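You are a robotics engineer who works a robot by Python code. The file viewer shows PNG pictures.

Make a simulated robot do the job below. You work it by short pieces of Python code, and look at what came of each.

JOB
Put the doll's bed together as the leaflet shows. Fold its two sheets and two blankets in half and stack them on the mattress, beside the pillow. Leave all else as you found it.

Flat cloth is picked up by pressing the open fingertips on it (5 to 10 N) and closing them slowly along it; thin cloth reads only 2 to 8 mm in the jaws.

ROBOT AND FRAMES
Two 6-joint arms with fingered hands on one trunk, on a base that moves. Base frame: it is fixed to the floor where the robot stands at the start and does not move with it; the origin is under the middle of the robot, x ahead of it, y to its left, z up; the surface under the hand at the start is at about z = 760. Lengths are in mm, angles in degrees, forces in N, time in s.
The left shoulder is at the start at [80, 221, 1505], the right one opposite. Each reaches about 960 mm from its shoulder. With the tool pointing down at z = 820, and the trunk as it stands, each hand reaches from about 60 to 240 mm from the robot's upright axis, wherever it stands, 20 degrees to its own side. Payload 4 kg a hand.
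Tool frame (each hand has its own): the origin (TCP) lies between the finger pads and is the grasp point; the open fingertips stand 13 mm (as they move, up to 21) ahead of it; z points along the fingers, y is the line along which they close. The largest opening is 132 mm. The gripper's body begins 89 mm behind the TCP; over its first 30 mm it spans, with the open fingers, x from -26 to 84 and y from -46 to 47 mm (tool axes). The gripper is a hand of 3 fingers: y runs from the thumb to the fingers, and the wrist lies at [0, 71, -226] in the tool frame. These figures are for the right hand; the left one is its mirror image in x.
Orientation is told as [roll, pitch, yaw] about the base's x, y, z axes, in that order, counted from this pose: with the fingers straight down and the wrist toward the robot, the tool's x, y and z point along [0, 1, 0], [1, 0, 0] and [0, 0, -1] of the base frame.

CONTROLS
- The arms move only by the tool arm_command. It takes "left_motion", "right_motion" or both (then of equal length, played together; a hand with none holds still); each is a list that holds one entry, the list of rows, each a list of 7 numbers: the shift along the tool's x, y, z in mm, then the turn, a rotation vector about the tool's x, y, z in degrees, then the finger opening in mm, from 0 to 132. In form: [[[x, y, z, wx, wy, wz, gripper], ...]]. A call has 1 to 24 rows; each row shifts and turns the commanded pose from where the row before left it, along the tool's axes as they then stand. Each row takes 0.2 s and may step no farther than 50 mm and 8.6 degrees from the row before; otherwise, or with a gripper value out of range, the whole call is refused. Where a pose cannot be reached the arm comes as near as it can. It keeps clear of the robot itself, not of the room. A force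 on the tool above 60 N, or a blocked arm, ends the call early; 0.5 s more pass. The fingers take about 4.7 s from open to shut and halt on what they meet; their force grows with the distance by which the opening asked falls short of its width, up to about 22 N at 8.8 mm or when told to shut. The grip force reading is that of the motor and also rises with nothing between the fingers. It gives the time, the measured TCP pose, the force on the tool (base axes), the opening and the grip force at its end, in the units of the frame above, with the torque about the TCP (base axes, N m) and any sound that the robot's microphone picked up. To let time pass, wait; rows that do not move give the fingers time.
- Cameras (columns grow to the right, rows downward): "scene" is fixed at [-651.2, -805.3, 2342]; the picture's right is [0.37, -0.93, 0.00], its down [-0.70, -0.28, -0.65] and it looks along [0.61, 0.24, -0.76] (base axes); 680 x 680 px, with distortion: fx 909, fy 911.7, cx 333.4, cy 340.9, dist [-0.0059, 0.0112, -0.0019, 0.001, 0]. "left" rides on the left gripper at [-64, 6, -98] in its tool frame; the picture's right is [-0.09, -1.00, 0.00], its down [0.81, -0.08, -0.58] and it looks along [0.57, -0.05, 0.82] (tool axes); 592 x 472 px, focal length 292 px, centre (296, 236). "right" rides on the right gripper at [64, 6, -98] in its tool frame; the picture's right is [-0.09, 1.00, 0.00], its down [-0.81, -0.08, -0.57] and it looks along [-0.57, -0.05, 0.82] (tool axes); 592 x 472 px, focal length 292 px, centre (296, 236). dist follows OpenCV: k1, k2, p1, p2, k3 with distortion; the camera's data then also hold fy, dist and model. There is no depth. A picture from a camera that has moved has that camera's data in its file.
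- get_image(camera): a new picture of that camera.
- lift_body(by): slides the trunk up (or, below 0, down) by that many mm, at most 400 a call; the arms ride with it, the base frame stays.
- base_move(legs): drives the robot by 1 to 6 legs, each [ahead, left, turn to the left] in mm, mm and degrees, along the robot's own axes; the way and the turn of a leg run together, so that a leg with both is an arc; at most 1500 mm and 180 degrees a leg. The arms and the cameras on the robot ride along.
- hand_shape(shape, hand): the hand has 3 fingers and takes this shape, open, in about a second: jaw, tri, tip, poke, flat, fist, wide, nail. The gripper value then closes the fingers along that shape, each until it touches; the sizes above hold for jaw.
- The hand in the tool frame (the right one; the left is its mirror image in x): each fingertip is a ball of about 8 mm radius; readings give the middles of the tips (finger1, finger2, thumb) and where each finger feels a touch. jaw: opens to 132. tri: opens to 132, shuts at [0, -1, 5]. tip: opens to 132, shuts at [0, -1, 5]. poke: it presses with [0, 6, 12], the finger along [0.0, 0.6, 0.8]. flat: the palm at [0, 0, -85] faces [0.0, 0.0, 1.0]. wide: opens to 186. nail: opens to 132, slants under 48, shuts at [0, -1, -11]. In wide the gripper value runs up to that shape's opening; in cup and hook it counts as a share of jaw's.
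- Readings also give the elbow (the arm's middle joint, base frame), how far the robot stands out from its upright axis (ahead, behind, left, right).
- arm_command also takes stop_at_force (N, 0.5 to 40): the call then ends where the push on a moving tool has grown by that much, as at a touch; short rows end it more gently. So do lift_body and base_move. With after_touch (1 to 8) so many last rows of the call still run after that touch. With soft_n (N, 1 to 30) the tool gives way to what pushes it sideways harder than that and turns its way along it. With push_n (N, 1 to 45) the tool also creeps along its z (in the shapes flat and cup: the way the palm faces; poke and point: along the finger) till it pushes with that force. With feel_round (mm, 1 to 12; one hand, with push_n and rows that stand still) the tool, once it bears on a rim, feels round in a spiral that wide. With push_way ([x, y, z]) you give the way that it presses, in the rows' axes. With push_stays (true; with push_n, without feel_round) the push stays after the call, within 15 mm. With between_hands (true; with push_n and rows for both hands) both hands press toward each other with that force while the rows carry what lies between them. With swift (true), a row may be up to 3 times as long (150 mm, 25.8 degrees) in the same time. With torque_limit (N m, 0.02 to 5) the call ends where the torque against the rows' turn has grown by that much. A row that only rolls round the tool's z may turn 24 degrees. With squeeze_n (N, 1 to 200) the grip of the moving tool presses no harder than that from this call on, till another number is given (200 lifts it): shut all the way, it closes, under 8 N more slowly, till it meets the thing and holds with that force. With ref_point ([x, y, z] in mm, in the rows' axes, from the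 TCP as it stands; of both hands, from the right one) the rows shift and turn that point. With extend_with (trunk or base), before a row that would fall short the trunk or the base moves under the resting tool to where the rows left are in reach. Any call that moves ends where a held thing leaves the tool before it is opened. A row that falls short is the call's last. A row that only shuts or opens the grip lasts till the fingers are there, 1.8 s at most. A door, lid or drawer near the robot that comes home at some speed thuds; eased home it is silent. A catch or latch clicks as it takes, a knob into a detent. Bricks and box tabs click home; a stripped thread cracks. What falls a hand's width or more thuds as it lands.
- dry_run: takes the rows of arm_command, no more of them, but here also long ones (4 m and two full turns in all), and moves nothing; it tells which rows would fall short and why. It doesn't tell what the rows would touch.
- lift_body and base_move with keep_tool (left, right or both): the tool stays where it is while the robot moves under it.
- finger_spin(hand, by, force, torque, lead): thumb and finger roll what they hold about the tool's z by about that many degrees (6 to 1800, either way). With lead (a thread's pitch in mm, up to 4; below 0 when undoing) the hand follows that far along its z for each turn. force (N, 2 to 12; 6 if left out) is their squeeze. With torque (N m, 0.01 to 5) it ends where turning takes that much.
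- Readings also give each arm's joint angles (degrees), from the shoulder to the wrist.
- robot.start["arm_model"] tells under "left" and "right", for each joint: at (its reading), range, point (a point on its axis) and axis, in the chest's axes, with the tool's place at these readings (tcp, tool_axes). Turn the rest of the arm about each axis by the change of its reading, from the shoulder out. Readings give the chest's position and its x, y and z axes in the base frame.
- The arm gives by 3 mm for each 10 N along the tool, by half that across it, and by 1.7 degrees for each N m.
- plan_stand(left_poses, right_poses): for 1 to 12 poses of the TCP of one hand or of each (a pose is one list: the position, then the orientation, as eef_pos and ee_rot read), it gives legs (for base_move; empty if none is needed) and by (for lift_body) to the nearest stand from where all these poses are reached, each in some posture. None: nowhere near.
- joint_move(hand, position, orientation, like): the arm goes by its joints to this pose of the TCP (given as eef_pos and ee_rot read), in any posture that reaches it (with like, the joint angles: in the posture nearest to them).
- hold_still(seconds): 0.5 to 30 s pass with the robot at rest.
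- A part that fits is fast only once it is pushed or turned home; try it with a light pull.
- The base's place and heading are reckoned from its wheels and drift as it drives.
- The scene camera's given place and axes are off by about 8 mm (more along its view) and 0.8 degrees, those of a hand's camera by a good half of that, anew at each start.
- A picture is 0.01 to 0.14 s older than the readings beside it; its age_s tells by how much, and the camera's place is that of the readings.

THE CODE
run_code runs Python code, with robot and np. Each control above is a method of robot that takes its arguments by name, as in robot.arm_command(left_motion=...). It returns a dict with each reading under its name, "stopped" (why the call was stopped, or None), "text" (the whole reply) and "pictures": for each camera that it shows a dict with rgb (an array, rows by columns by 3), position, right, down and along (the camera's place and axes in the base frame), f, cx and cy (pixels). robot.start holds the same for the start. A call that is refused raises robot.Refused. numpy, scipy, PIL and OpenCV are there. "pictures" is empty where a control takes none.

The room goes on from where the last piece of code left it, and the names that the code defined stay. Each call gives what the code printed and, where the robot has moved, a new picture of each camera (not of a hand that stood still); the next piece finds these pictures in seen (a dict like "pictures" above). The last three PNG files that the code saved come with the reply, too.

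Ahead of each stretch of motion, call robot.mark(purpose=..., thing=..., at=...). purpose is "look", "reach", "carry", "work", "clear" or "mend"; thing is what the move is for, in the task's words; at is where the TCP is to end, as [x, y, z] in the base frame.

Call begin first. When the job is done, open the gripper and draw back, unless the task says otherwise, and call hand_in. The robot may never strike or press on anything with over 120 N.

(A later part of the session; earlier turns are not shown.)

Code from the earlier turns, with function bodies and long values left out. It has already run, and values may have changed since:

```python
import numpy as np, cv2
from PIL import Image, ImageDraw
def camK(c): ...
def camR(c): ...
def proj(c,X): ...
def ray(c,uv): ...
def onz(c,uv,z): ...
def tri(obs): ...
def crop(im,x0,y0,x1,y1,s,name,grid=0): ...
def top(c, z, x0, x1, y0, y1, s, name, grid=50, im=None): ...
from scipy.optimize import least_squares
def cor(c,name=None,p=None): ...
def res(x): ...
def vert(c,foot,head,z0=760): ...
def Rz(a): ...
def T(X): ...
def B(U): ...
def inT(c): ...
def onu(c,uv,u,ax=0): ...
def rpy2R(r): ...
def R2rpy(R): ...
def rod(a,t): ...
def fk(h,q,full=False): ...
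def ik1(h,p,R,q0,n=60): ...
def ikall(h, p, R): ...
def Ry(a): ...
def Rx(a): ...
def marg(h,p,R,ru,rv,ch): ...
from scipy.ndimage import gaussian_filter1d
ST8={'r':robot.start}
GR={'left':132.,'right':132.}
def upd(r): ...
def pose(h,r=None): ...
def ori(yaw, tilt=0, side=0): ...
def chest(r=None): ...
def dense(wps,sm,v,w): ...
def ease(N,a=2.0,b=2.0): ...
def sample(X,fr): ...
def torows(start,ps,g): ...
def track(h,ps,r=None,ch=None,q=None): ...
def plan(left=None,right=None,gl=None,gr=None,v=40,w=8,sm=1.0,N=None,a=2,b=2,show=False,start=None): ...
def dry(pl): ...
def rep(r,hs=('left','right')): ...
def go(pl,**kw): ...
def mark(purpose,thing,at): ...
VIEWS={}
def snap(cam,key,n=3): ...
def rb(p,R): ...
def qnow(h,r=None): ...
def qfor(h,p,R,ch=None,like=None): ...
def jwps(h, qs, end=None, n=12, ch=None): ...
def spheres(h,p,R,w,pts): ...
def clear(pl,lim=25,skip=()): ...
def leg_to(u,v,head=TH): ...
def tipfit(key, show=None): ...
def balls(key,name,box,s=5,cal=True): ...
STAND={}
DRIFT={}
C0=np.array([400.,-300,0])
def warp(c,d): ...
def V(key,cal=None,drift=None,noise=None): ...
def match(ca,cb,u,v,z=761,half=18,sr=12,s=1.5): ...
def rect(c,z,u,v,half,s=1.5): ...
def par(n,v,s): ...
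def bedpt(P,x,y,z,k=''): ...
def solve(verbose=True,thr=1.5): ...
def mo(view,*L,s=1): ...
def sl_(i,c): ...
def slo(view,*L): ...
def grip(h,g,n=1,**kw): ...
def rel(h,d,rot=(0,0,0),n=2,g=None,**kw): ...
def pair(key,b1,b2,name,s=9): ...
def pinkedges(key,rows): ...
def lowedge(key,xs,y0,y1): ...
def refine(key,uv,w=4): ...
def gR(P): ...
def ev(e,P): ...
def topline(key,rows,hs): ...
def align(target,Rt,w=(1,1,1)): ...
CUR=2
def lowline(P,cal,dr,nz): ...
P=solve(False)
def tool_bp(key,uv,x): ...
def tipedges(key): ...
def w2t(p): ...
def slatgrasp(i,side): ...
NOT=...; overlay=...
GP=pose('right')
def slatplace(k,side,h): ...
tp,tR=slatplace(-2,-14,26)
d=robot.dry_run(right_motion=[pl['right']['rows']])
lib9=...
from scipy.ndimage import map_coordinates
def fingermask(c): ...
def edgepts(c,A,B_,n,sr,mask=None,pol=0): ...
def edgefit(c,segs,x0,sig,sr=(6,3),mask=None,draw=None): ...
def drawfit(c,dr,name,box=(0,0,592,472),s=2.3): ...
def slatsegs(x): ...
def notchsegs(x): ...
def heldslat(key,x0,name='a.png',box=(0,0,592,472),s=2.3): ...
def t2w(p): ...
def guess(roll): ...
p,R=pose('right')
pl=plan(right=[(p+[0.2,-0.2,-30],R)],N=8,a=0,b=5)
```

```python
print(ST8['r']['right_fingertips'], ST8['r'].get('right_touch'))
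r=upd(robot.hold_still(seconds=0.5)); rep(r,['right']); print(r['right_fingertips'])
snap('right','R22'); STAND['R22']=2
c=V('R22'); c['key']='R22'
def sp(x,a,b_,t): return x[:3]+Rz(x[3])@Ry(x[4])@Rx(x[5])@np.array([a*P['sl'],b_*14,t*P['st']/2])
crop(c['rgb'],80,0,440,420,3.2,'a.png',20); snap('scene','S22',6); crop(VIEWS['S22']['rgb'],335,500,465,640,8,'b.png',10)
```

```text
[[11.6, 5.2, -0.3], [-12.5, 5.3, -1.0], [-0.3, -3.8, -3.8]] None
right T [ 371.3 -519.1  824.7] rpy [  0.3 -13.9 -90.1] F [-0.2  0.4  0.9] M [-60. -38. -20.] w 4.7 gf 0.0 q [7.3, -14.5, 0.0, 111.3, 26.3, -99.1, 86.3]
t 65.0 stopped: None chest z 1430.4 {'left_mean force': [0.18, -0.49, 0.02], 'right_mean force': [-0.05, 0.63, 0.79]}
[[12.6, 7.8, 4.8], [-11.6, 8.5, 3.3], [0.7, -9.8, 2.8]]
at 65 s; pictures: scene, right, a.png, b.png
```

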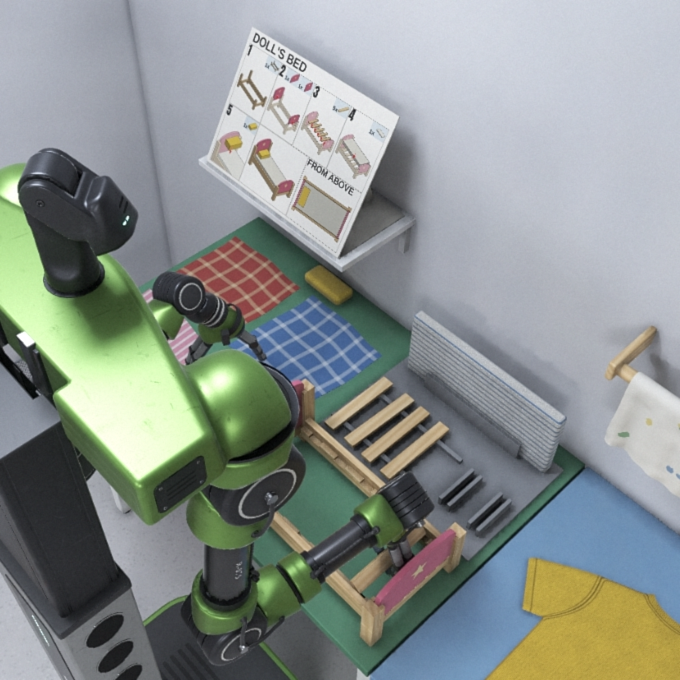

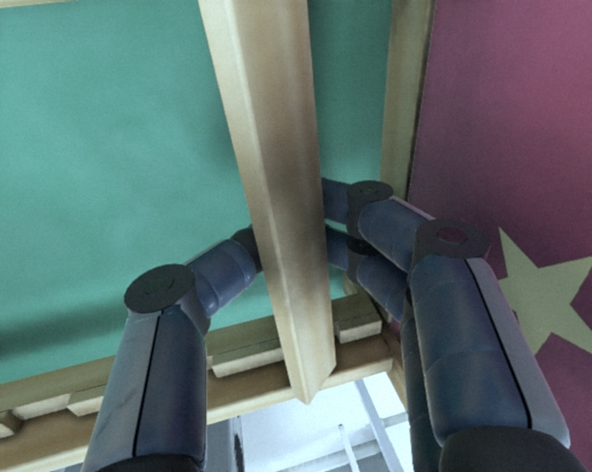

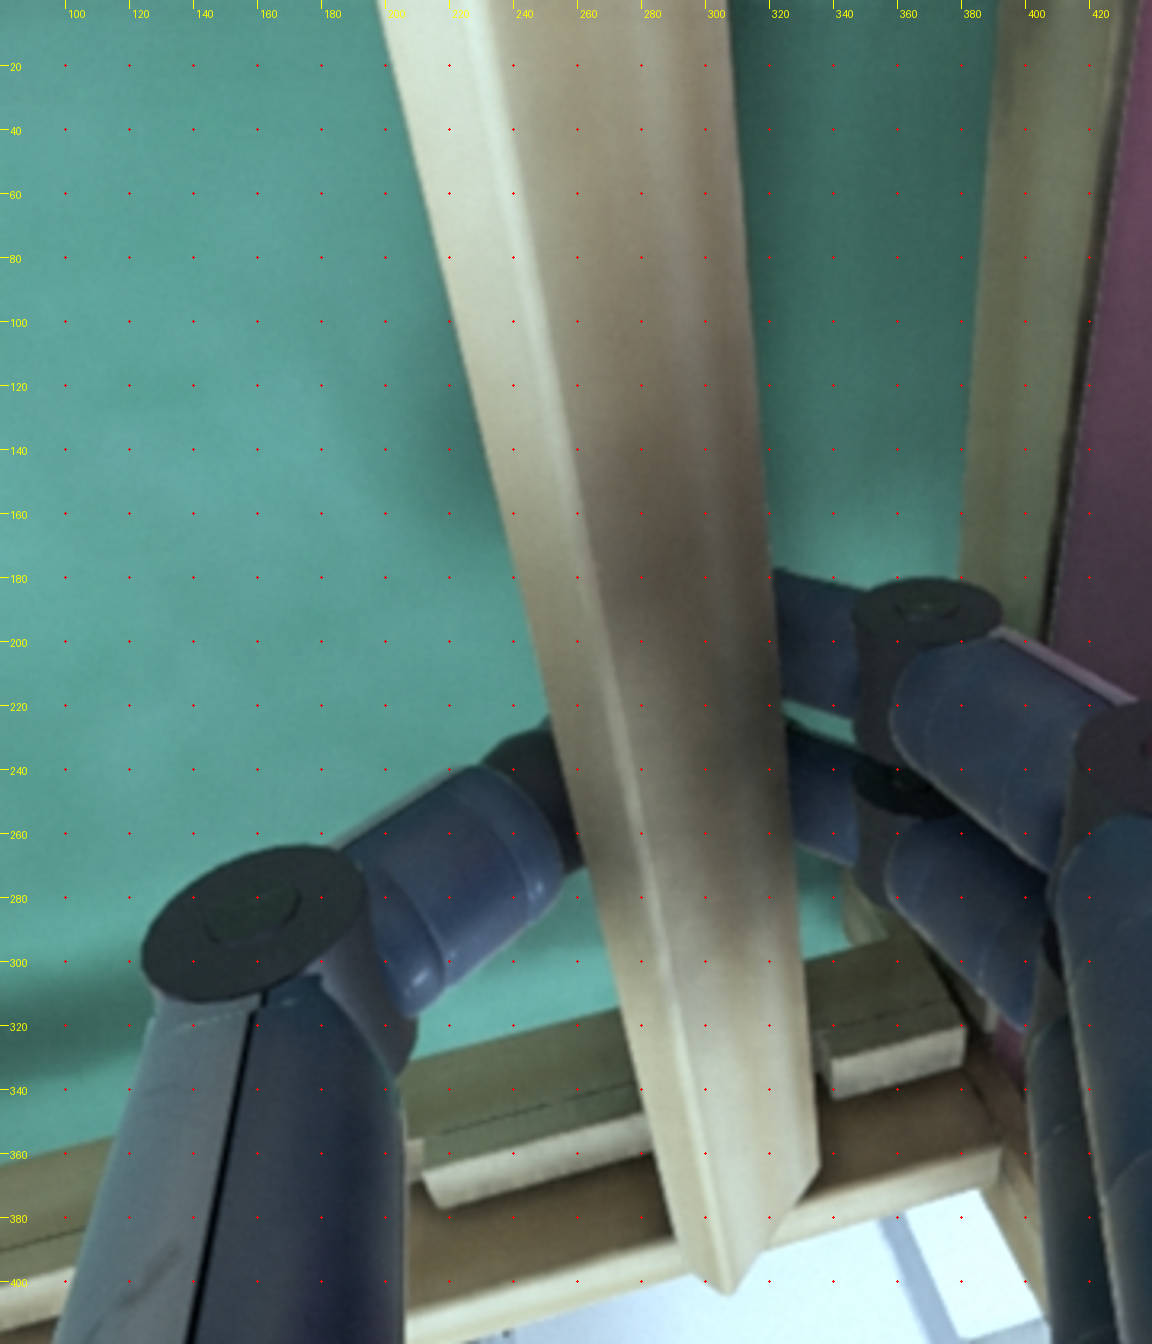

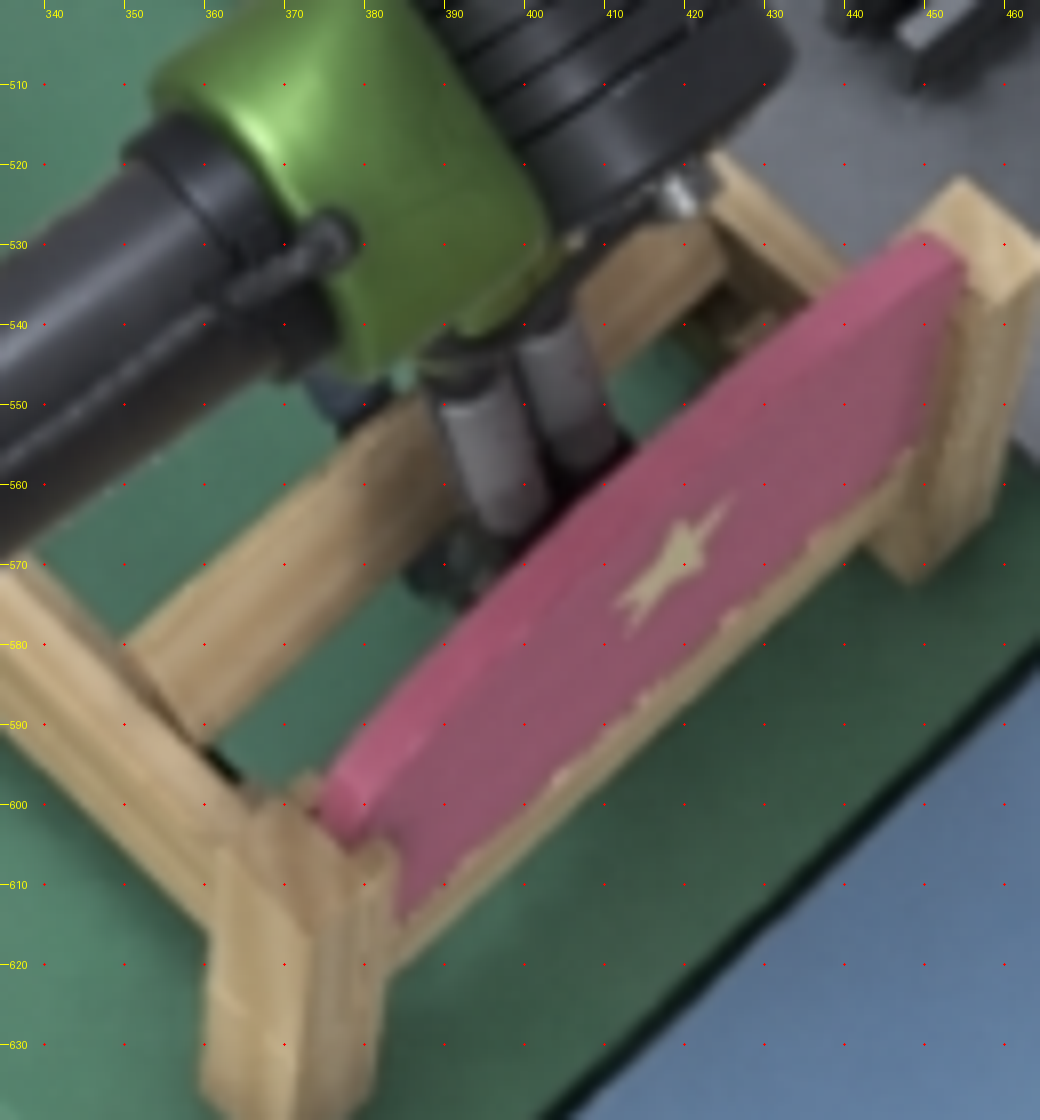

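```python
mark('mend','slat',pose('right')[0])
r=upd(robot.arm_command(right_motion=[[[0,0,0,0,0,0,g] for g in (8,14,20,26,31,36)]])); GR['right']=36; rep(r,['right']); print(r['right_fingertips'])
snap('right','R23'); STAND['R23']=2
crop(VIEWS['R23']['rgb'],80,0,440,420,3.2,'a.png',20); snap('scene','S23',6); crop(VIEWS['S23']['rgb'],335,500,465,640,8,'b.png',10)
```

```text
right T [ 371.3 -519.1  824.9] rpy [  0.3 -13.9 -90.1] F [-0.2  0.5  1.1] M [-91. -41.   0.] w 35.6 gf 0.0 q [7.3, -14.4, 0.0, 111.4, 26.3, -99.1, 86.3]
t 67.6 stopped: None chest z 1430.4 {'left_mean force': [0.13, -0.51, 0.02], 'right_mean force': [-0.03, 0.65, 0.96], "right joints allow a turn about the tool's z of": [80.0, -20.0]}
[[11.1, 26.3, 4.8], [-11.7, 25.7, 4.7], [-0.2, -27.0, 4.4]]
at 68 s; pictures: scene, right, a.png, b.png
```

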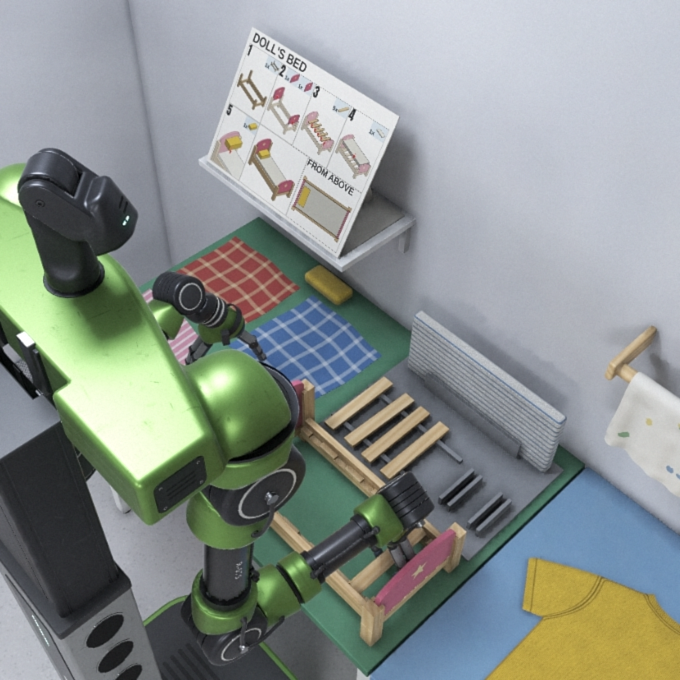

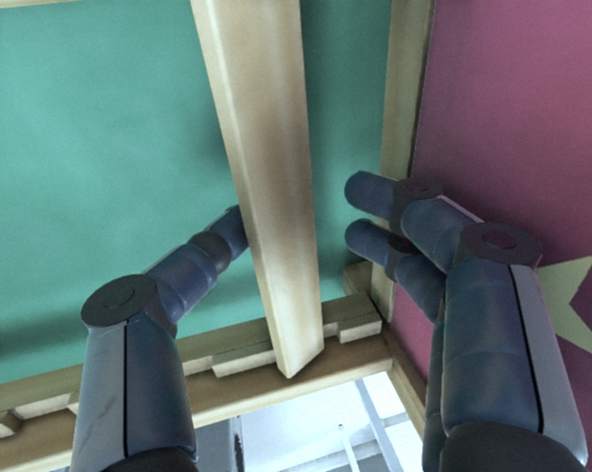

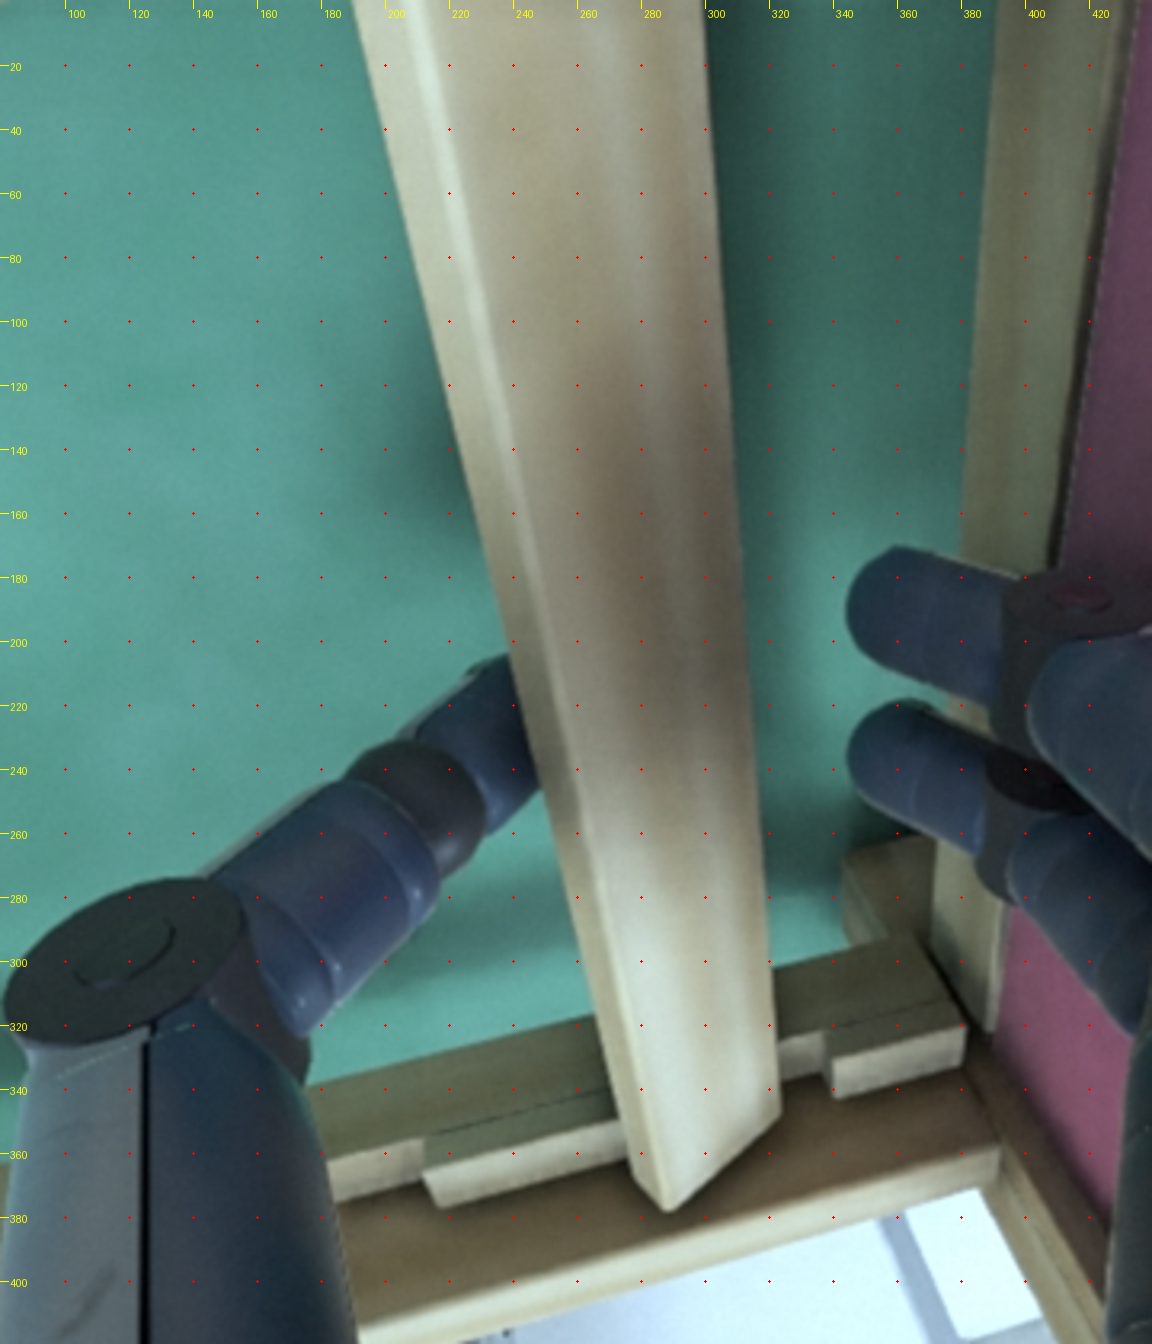

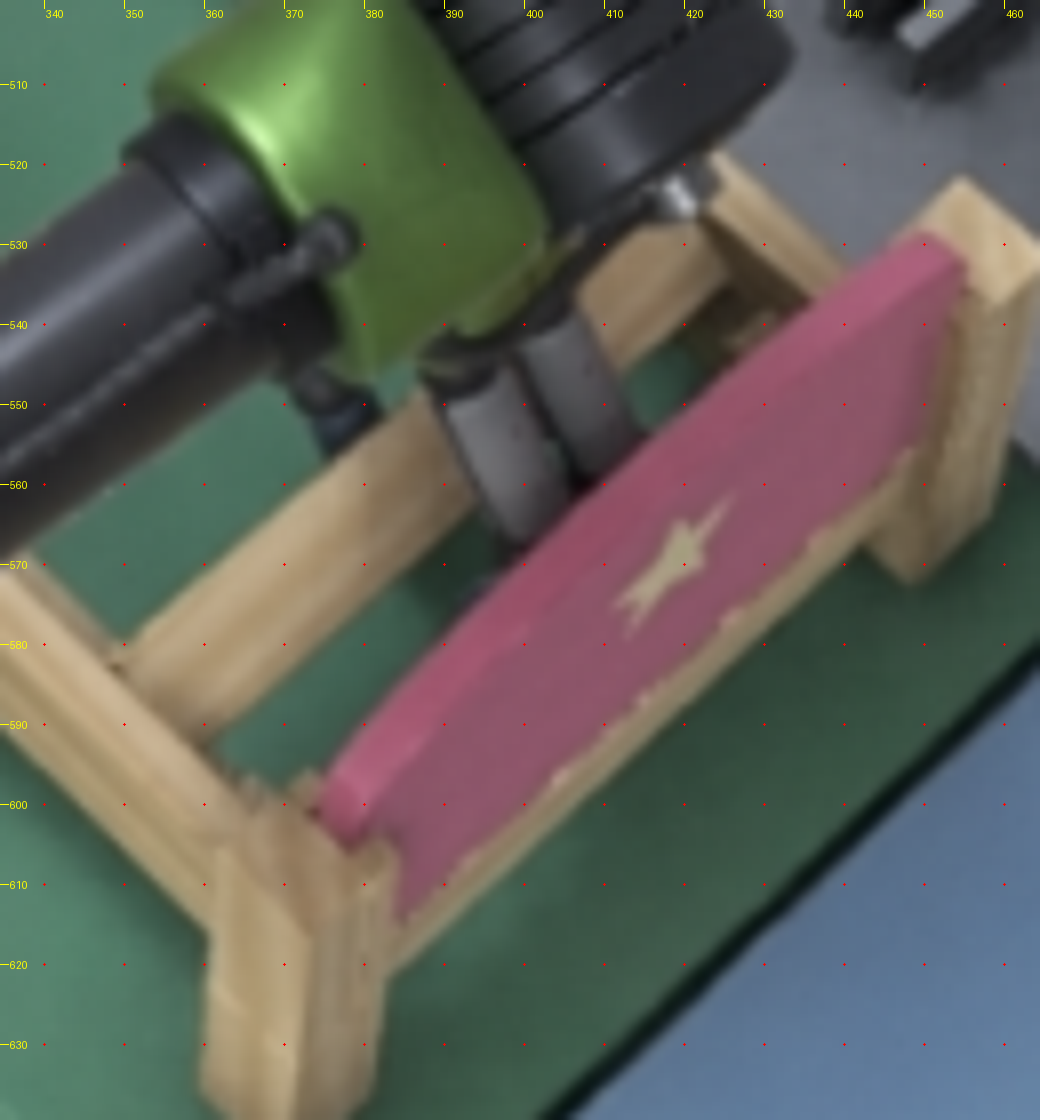

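```python
c=V('R23'); c['key']='R23'
def lineres(c,A,B_,pts):
    uv=proj(c,[A,A+(B_-A)*.7]); t=uv[1]-uv[0]; t/=np.linalg.norm(t); return (np.array(pts,float)-uv[0])@[-t[1],t[0]]
def res(x):
    s=lambda a,b_,t: x[:3]+Rz(x[3])@Ry(x[4])@Rx(x[5])@np.array([a*P['sl'],b_*x[7],t*x[6]/2])
    return np.r_[(proj(c,[s(-1,1,1),s(-1,-1,1),s(-1,1,-1)])-[(288.5,378.5),(324,347),(277,368)]).ravel(),lineres(c,s(-1,1,-1),s(1,1,-1),[(190,0),(229.5,168),(249,248)]),lineres(c,s(-1,-1,1),s(1,-1,1),[(299,0),(311.5,168),(318,262)]),lineres(c,s(-1,1,1),s(1,1,1),[(212,0)])/2,(x[6]-9)/.7,(x[7]-14)/.2,(x[0]-372.5)/1.5,x[4]/1]
so=least_squares(res,[372,-515,826,0,0,30,9,14]); x=so.x; print(x.round(2).tolist(),so.fun.round(1))
for a in (-1,1):
    print([ (x[:3]+Rz(x[3])@Ry(x[4])@Rx(x[5])@np.array([a*85,b_*x[7],t*x[6]/2]))[1:].round(1).tolist() for b_,t in ((1,1),(1,-1),(-1,-1),(-1,1))])
print('notch',ev('b(-85,-2*pitch+hn,zT)',P),ev('b(-85,-2*pitch-hn,zN)',P),ev('b(85,-2*pitch+hn,zT)',P))
print(proj(c,[ev(e,P) for e in ('b(-li,-2*pitch-hn,zT)','b(-li,-1*pitch-hn,zT)','b(-li,-2*pitch-hn,zN)')]),'seen (336.7,330) (211.5,365) (336.7,321.7)')
p,R=pose('right'); print('tips',[t2w(p+R@np.array(t)).round(1).tolist() for t in ST8['r']['right_fingertips']])
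```

```text
[372.63, -510.52, 826.38, 0.05, 0.28, 28.94, 9.56, 14.0] [-0.   0.8 -0.4 -0.5  0.4 -0.3 -0.1 -0.5 -0.  -0.4  0.3  0.3  1.   0.8 -0.   0.1  0.3]
[[-500.6, 837.8], [-496.0, 829.4], [-520.5, 815.8], [-525.1, 824.2]]
[[-500.5, 836.9], [-495.9, 828.6], [-520.4, 815.0], [-525.0, 823.4]]
notch [ 287.9 -505.4  823.3] [ 288.  -535.3  817.2] [ 457.9 -504.9  823.3]
[[339.1 329.5]
 [210.9 364.1]
 [335.5 321.2]] seen (336.7,330) (211.5,365) (336.7,321.7)
tips [[382.9, -545.4, 826.6], [360.1, -544.8, 826.5], [371.7, -493.6, 814.1]]
at 68 s; pictures: none, as the robot has not moved
```

```python
p,R=pose('right'); mark('mend','slat',p+[0,-2,16])
pl=plan(right=[(p+[0,9.6,7],R),(p+[0,10,16],R)],N=4,a=0,b=0,sm=0); r=go(pl)
p1=pose('right')[0]
pl=plan(right=[(p1+[0,-11.5,0],R)],N=6,a=0,b=3,sm=0,gr=np.array([33,30,26,26,26,26])); r=go(pl,stop_at_force=3.5); print(r['right_fingertips'])
snap('right','R24'); STAND['R24']=2
crop(VIEWS['R24']['rgb'],80,0,440,420,3.2,'a.png',20); snap('scene','S24',6); crop(VIEWS['S24']['rgb'],335,500,465,640,8,'b.png',10)
```

```text
right N 4 step 5.2 0.0 ikerr 0.0 margins [101.  52.  33. 138.  14.  83.] dq 1.0 qend [   5.  -14.  114.   26. -101.   89.]
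right T [ 372.  -508.6  840.8] rpy [  0.3 -13.9 -90.1] F [-0.5  0.9  0.5] M [-133.  -93.  -20.] w 35.9 gf 0.0 q [5.2, -14.4, 0.0, 114.0, 26.5, -100.6, 89.4]
t 68.9 stopped: None chest z 1430.4 {"right joints allow a turn about the tool's z of": [70.0, -20.0]}
right N 6 step 2.6 0.0 ikerr 0.0 margins [100.  52.  34. 138.  13.  83.] dq 1.0 qend [   7.  -14.  113.   26. -102.   87.]
right T [ 371.5 -520.2  841. ] rpy [  0.3 -13.9 -90.2] F [-0.3  0.7  1.1] M [-65. -51. -20.] w 25.7 gf 0.1 q [7.5, -14.3, 0.0, 113.9, 26.5, -101.6, 87.4]
t 70.4 stopped: None chest z 1430.4 {'right_touch': [None, None, [-0.2, -16.1, 11.6]], "right joints allow a turn about the tool's z of": [80.0, -20.0]}
[[12.0, 21.0, 4.9], [-12.9, 21.1, 5.0], [0.3, -22.3, 3.9]]
at 70 s; pictures: scene, right, a.png, b.png
```

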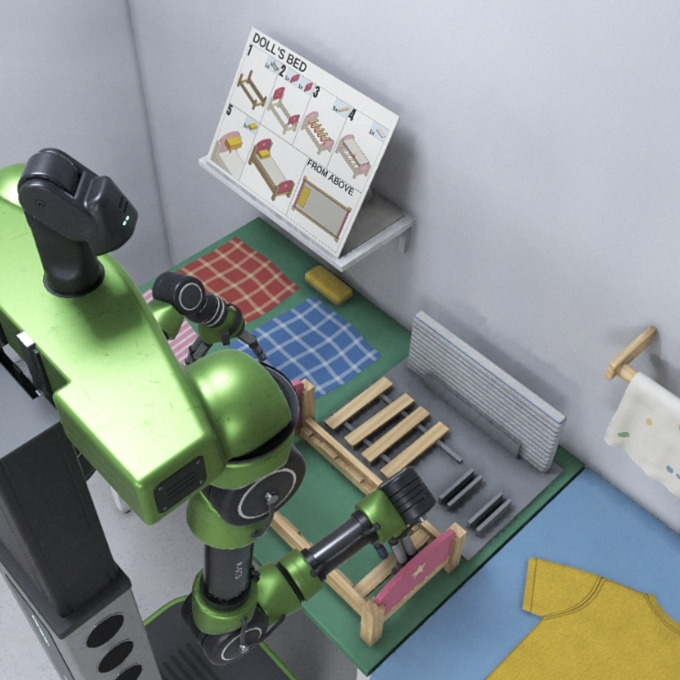

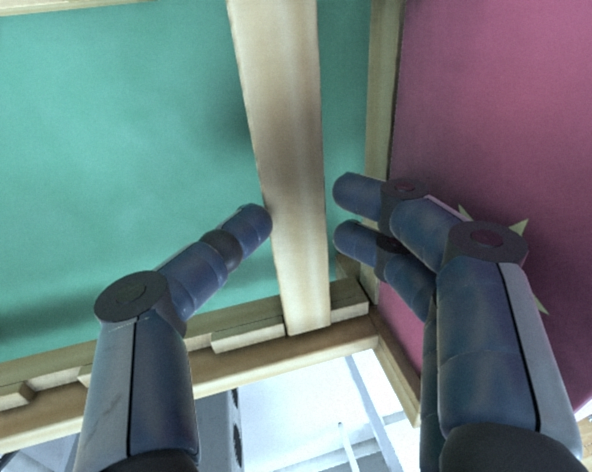

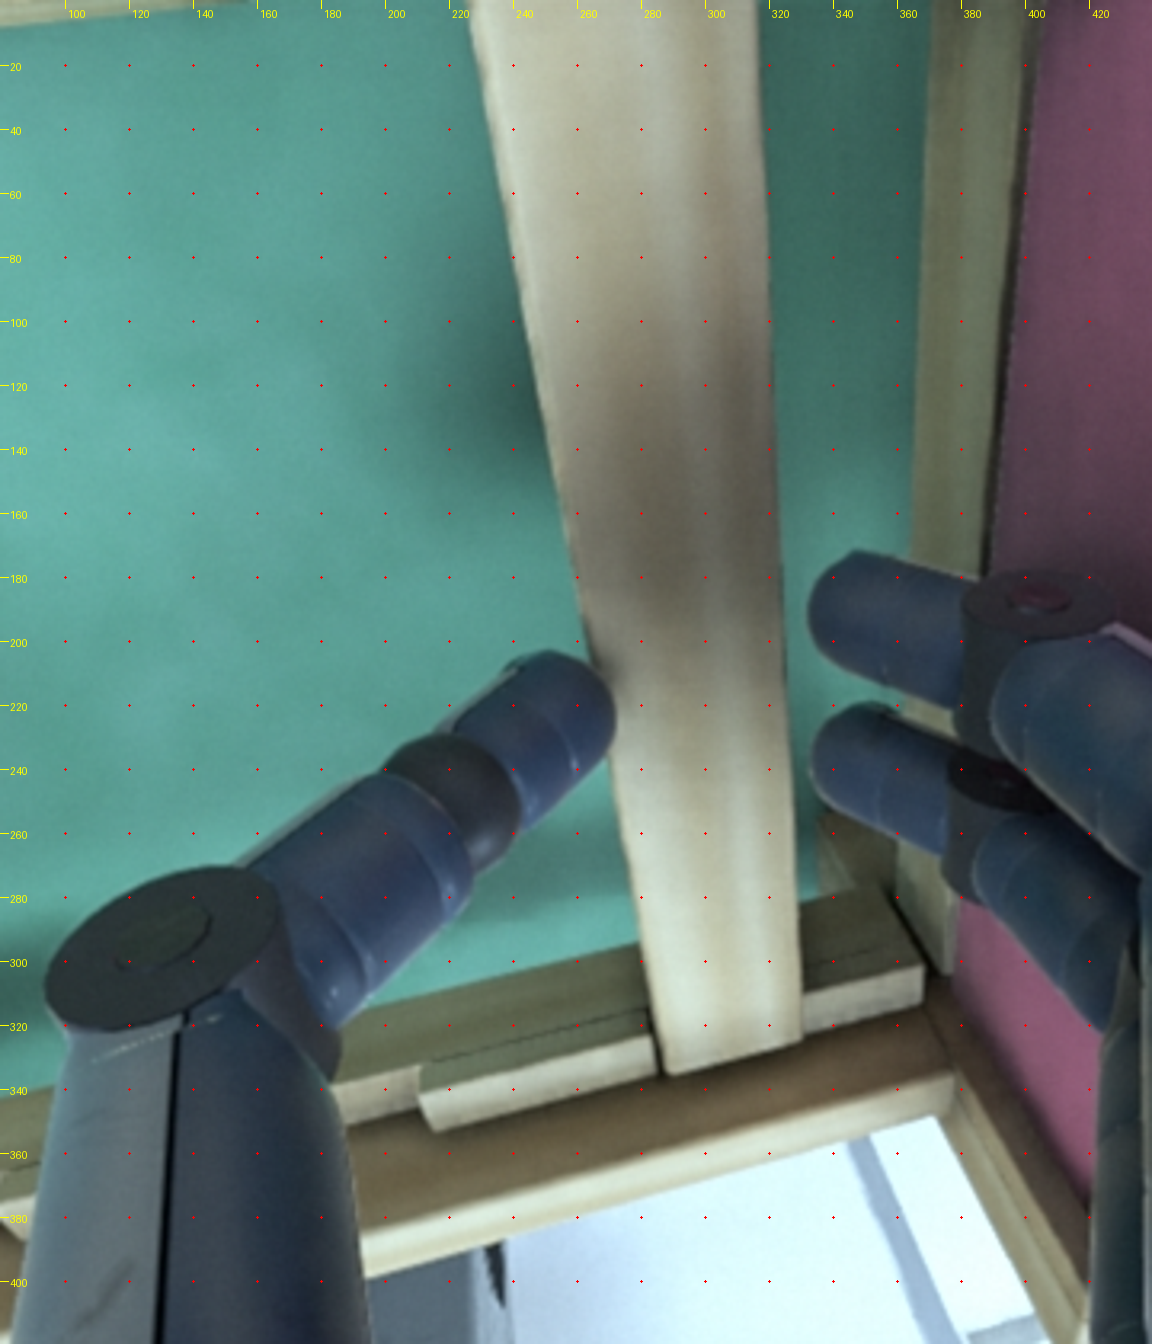

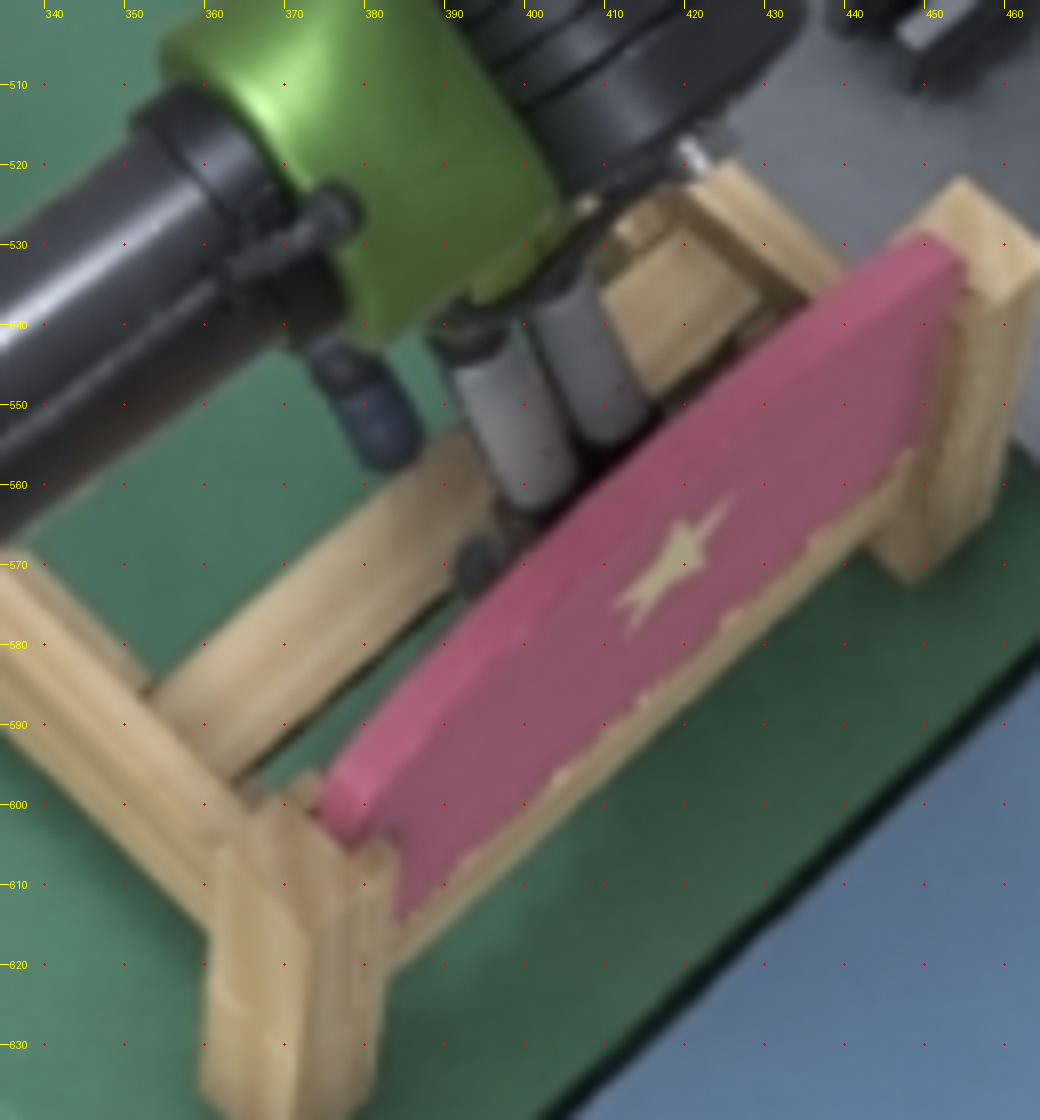

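```python
P['sw']=13.95; P['st']=9.4
x,y=heldslat('R24',np.r_[ev('b(0,-2*pitch,zN+st/2)',P),0.2,0,0],'b.png')
UP=1.3
def slatgrasp(i,side):
    R=Rz(P['psi%d'%i]-DRIFT[CUR][2])@ori(-90,0,side); c=w2t(ev("b(0,0,zS-st/2+%f,'%d')"%(UP,i),P)); return c-4.5*R[:,2],R
def slatplace(k,side,h):
    R=Rz(P['psi']-DRIFT[CUR][2])@ori(-90,0,side); c=w2t(ev("b(0,%d*pitch,zN+st/2+%f)"%(k,h+UP),P)); return c-4.5*R[:,2],R
def toslat(i,side,g,key):
    p,R=pose('right'); tp,tR=slatgrasp(i,side); hv=tp+[0,0,32]
    w1=np.array([p[0]+12,p[1]+(tp[1]-p[1])*.08,866]); w2=np.array([535,tp[1]+(p[1]-tp[1])*.25,870])
    pl=plan(right=[(w1,None),(w2,tR),(hv,tR)],gr=g,v=42,sm=.6); clear(pl,12)
    d=robot.dry_run(right_motion=[pl['right']['rows']]); 
    if 'every row' not in d['text']: print(d['text']); return None
    mark('reach','slat',tp); r=go(pl); snap('right',key); STAND[key]=CUR
    c=V(key); c['key']=key; dr={'segs':[],'pts':[]}; x0=np.r_[ev("b(0,0,zS-st/2,'%d')"%i,P),P['psi%d'%i],0,0]
    x,e,n=edgefit(c,slatsegs,x0,[2,2,.5,1,.1,.1],(4,2.5),fingermask(c),dr); drawfit(c,dr,'a.png'); print('slat seen',(x-x0).round(2).tolist(),'rms %.2f'%e,n)
    return tp,tR,x-x0
o=toslat(4,0,35,'R25')
```

```text
slat [372.34, -520.88, 822.7, 0.33, -0.66, -0.17] rms 0.58 [27, 29, 10] | bed shift [-0.71, -0.16, 1.1, 0.14] rms 1.08 77
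right N 10 step 38.8 2.9 ikerr 0.3 margins [100.  53.  33. 124.  11.  73.] dq 10.0 qend [ -7.  24.  62.  40. -83.  93.]
right clearance {}
arm to arm (284, 'finger', 'palm', 8)
right T [ 606.1 -362.6  820.7] rpy [ -0.4  -0.1 -90. ] F [-0.  -0.1 -0.1] M [ 21. -23.   0.] w 35.1 gf 0.0 q [-7.0, 23.7, 0.0, 63.5, 39.8, -83.5, 93.8]
t 72.9 stopped: None chest z 1430.4 {"right joints allow a turn about the tool's z of": [70.0, -270.0]}
slat seen [-1.2, 0.01, 0.09, 0.08, -0.01, 0.0] rms 0.26 [30, 29, 10]
at 73 s; pictures: scene, right, b.png, a.png
```

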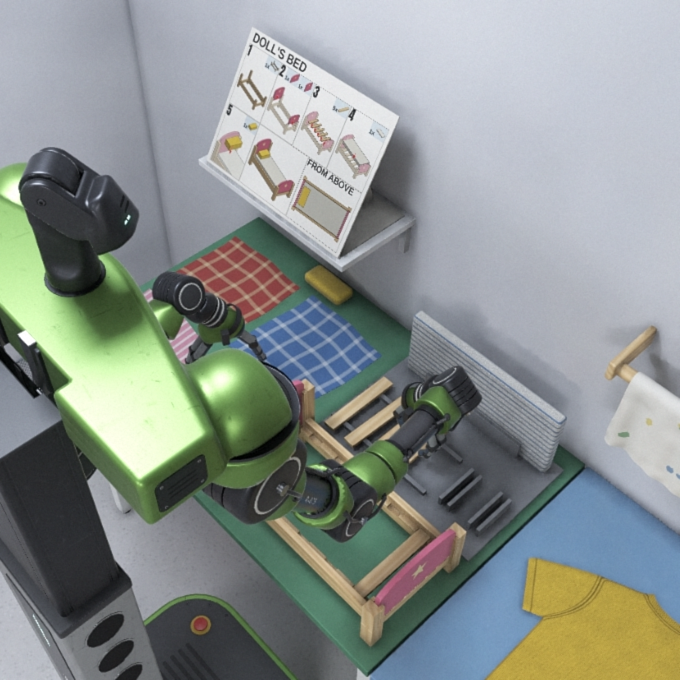

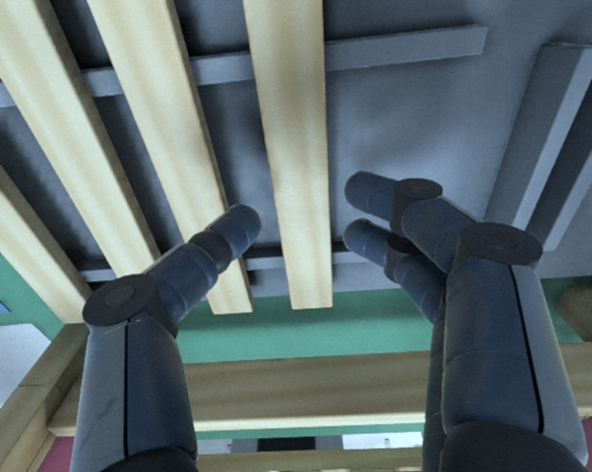

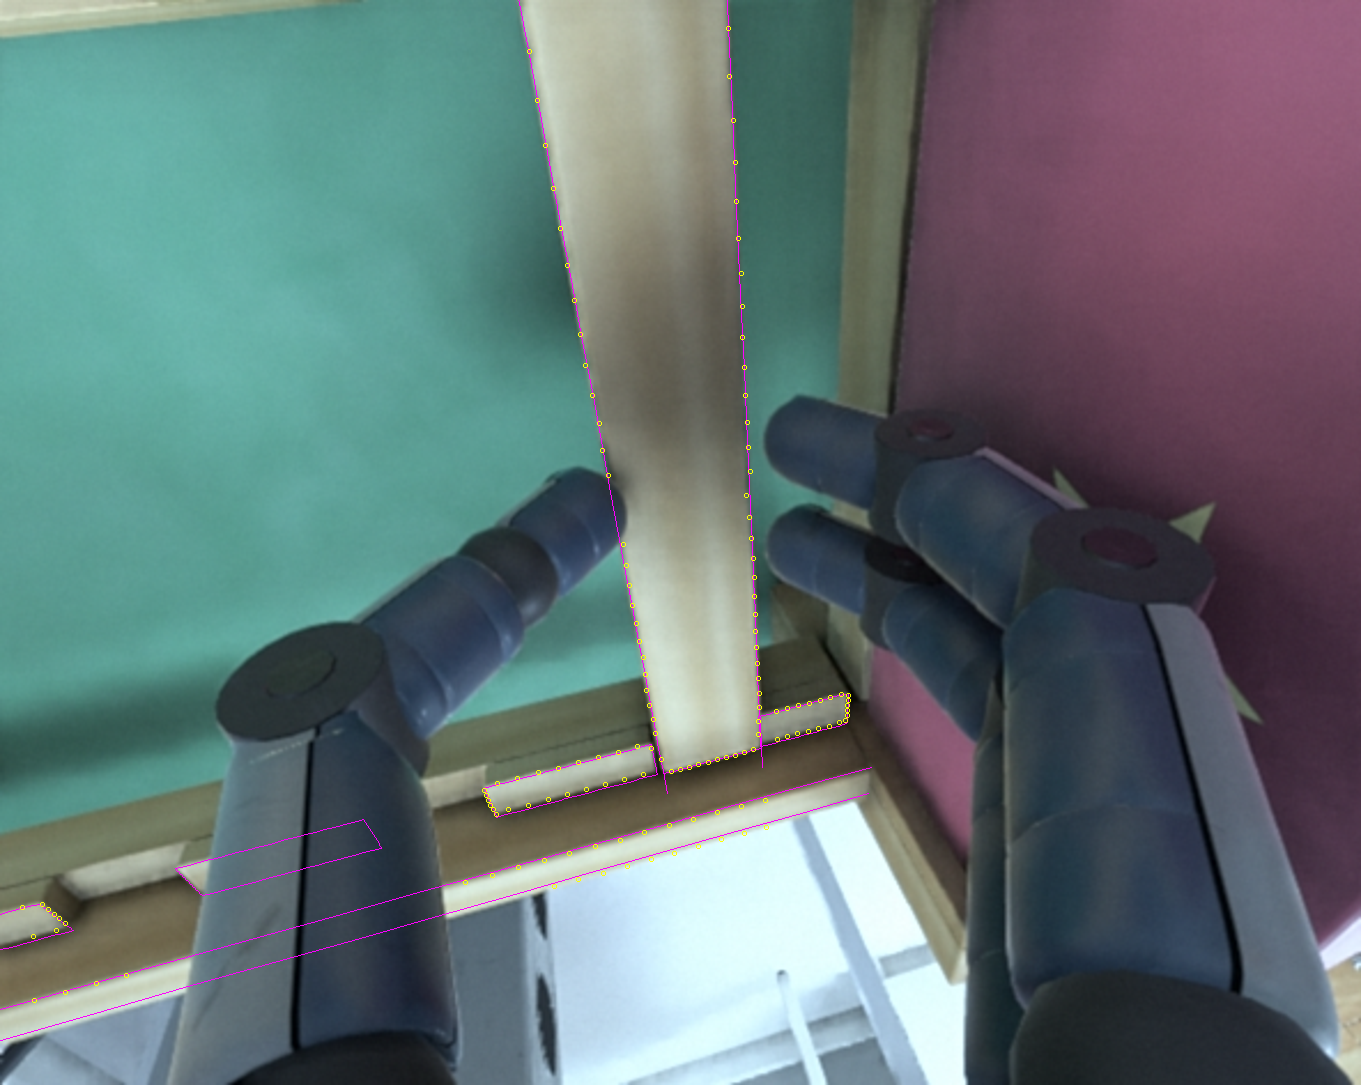

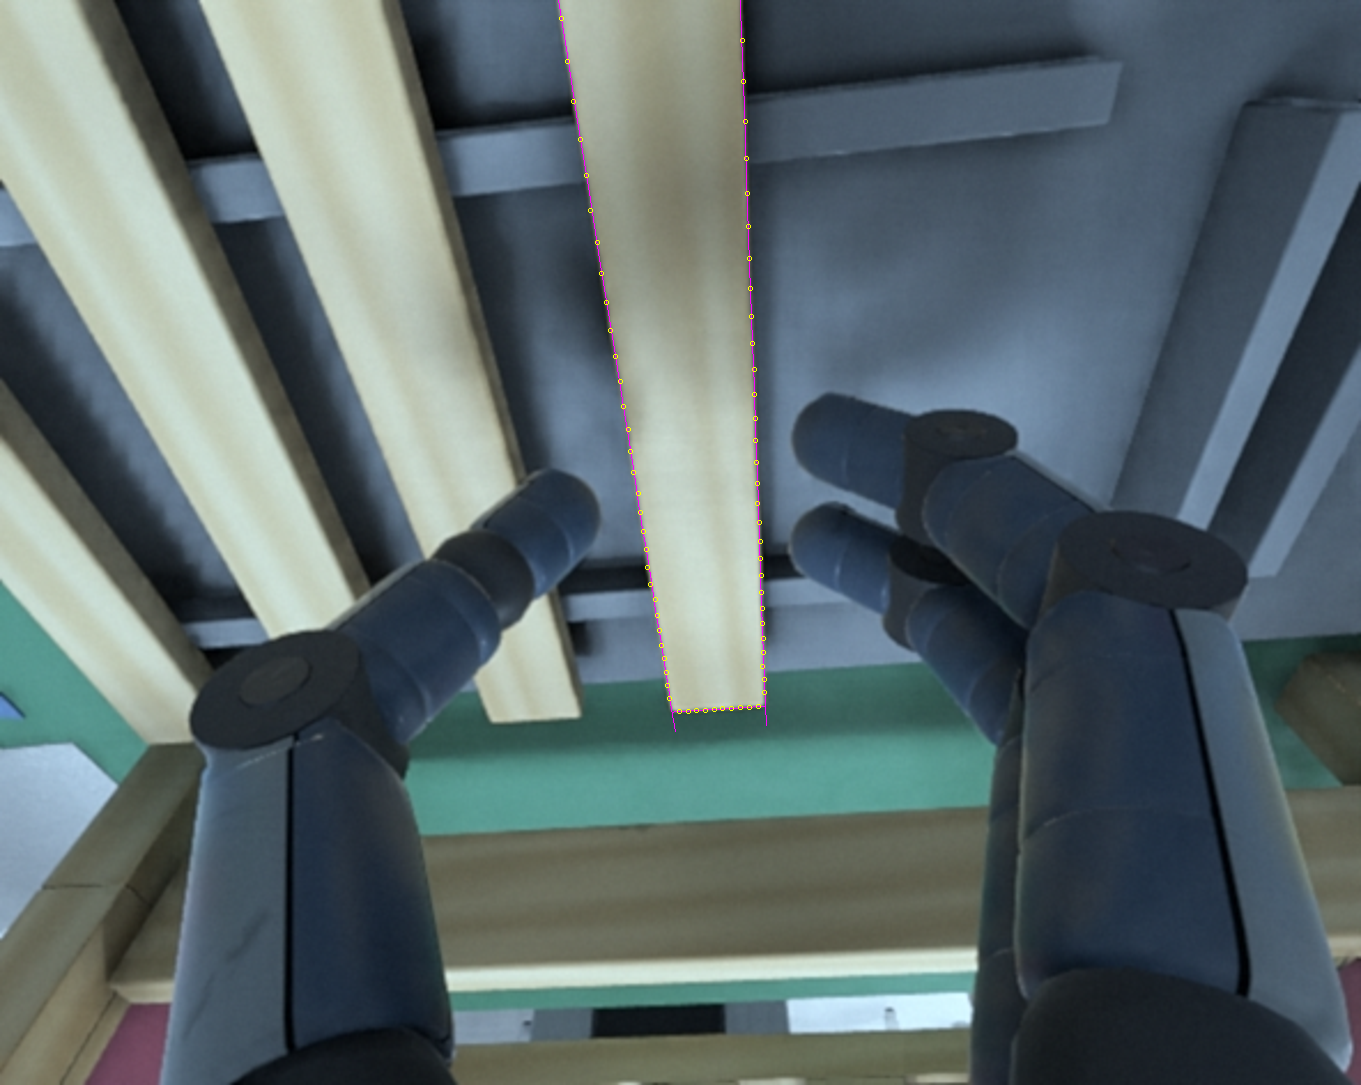

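```python
def takeslat(o,k,side,key,roll=0):
    tp,tR,dx=o; tp=tp+[dx[0]*.5,dx[1],0]
    pl=plan(right=[(tp,tR)],N=3,a=1,b=2); r=go(pl)
    r=grip('right',0,squeeze_n=10); G=pose('right')
    if not r.get('right_touch') or r['right_width']<22: print('check the grip'); return
    tp,tR=slatplace(k,side,24)
    w1=G[0]+[0,0,76]; w2=tp+[28,(G[0][1]-tp[1])*.11,18]
    pl=plan(right=[(w1,None),(w2,tR),(tp,tR)],v=38,sm=.6); clear(pl,14)
    d=robot.dry_run(right_motion=[pl['right']['rows']])
    if 'every row' not in d['text']: print(d['text']); return
    mark('carry','slat',tp-[0,0,24]); r=go(pl); snap('right',key); STAND[key]=CUR
    x,y=heldslat(key,guess(roll)-[0,0,UP,0,0,0]); t=ev('b(0,%d*pitch,zN+st/2)'%k,P)+y[:3]; print('to go',(t-x[:3]).round(2).tolist(),'yaw',round(P['psi']+y[3]-x[3],2),'guess',guess(roll))
    return t-x[:3],P['psi']+y[3]-x[3],x
q=takeslat(o,-1,0,'R26')
```

```text
right N 3 step 15.6 0.2 ikerr 0.1 margins [100.  91.  53. 123.  33.  80.] dq 4.0 qend [ -7.  25.  55.  41. -78.  89.]
right T [ 606.6 -363.1  789.7] rpy [  0.    0.2 -90. ] F [0.4 0.6 0. ] M [-114.   58.   20.] w 35.1 gf 0.0 q [-6.8, 24.8, 0.0, 56.4, 40.8, -78.8, 89.4]
t 74.1 stopped: None chest z 1430.4 {"right joints allow a turn about the tool's z of": [70.0, -60.0]}
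right T [ 606.5 -362.7  789.1] rpy [  0.    0.2 -90. ] F [ 0.1  0.8 -0.1] M [-138.   14.   20.] w 24.7 gf 10.1 q [-6.9, 24.8, 0.0, 56.3, 40.8, -78.7, 89.4]
t 75.3 stopped: None chest z 1430.4 {'left_mean force': [0.19, -0.56, -0.01], 'right_mean force': [0.42, 0.49, 0.17], 'right_touch': [[11.1, 13.2, 5.3], [-11.8, 13.7, 5.7], [0.2, -14.1, 4.1]], "right joints allow a turn about the tool's z of": [70.0, -60.0]}
[[[11.9, 20.4, 4.7], [-12.6, 19.9, 4.2], [-0.6, -20.0, 2.9]]]
right N 11 step 36.7 0.0 ikerr 0.1 margins [100.  52.  33. 123.  14.  72.] dq 8.0 qend [   4.  -14.  114.   41. -100.   93.]
right clearance {}
arm to arm (281, 'finger', 'palm', 3)
right T [ 372.7 -447.   851.6] rpy [  0.3   0.1 -89.6] F [-0.3  0.1 -0.4] M [-11. -49. -10.] w 24.7 gf 9.8 q [4.2, -14.3, 0.0, 113.9, 40.7, -100.1, 92.5]
t 78.0 stopped: None chest z 1430.4 {'right_touch': [[12.0, 14.1, 4.6], [-12.1, 14.1, 5.5], [-0.1, -13.7, 3.8]], "right joints allow a turn about the tool's z of": [70.0, -20.0]}
slat [371.85, -447.29, 846.54, 0.39, 0.27, 1.53] rms 0.33 [25, 22, 10] | bed shift [0.44, -1.33, 1.64, -0.1] rms 1.12 100
to go [1.34, -0.2, -23.05] yaw -0.33 guess [ 373.2 -446.6  847.1    0.4    0.     0. ]
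at 78 s; pictures: scene, right, a.png
```

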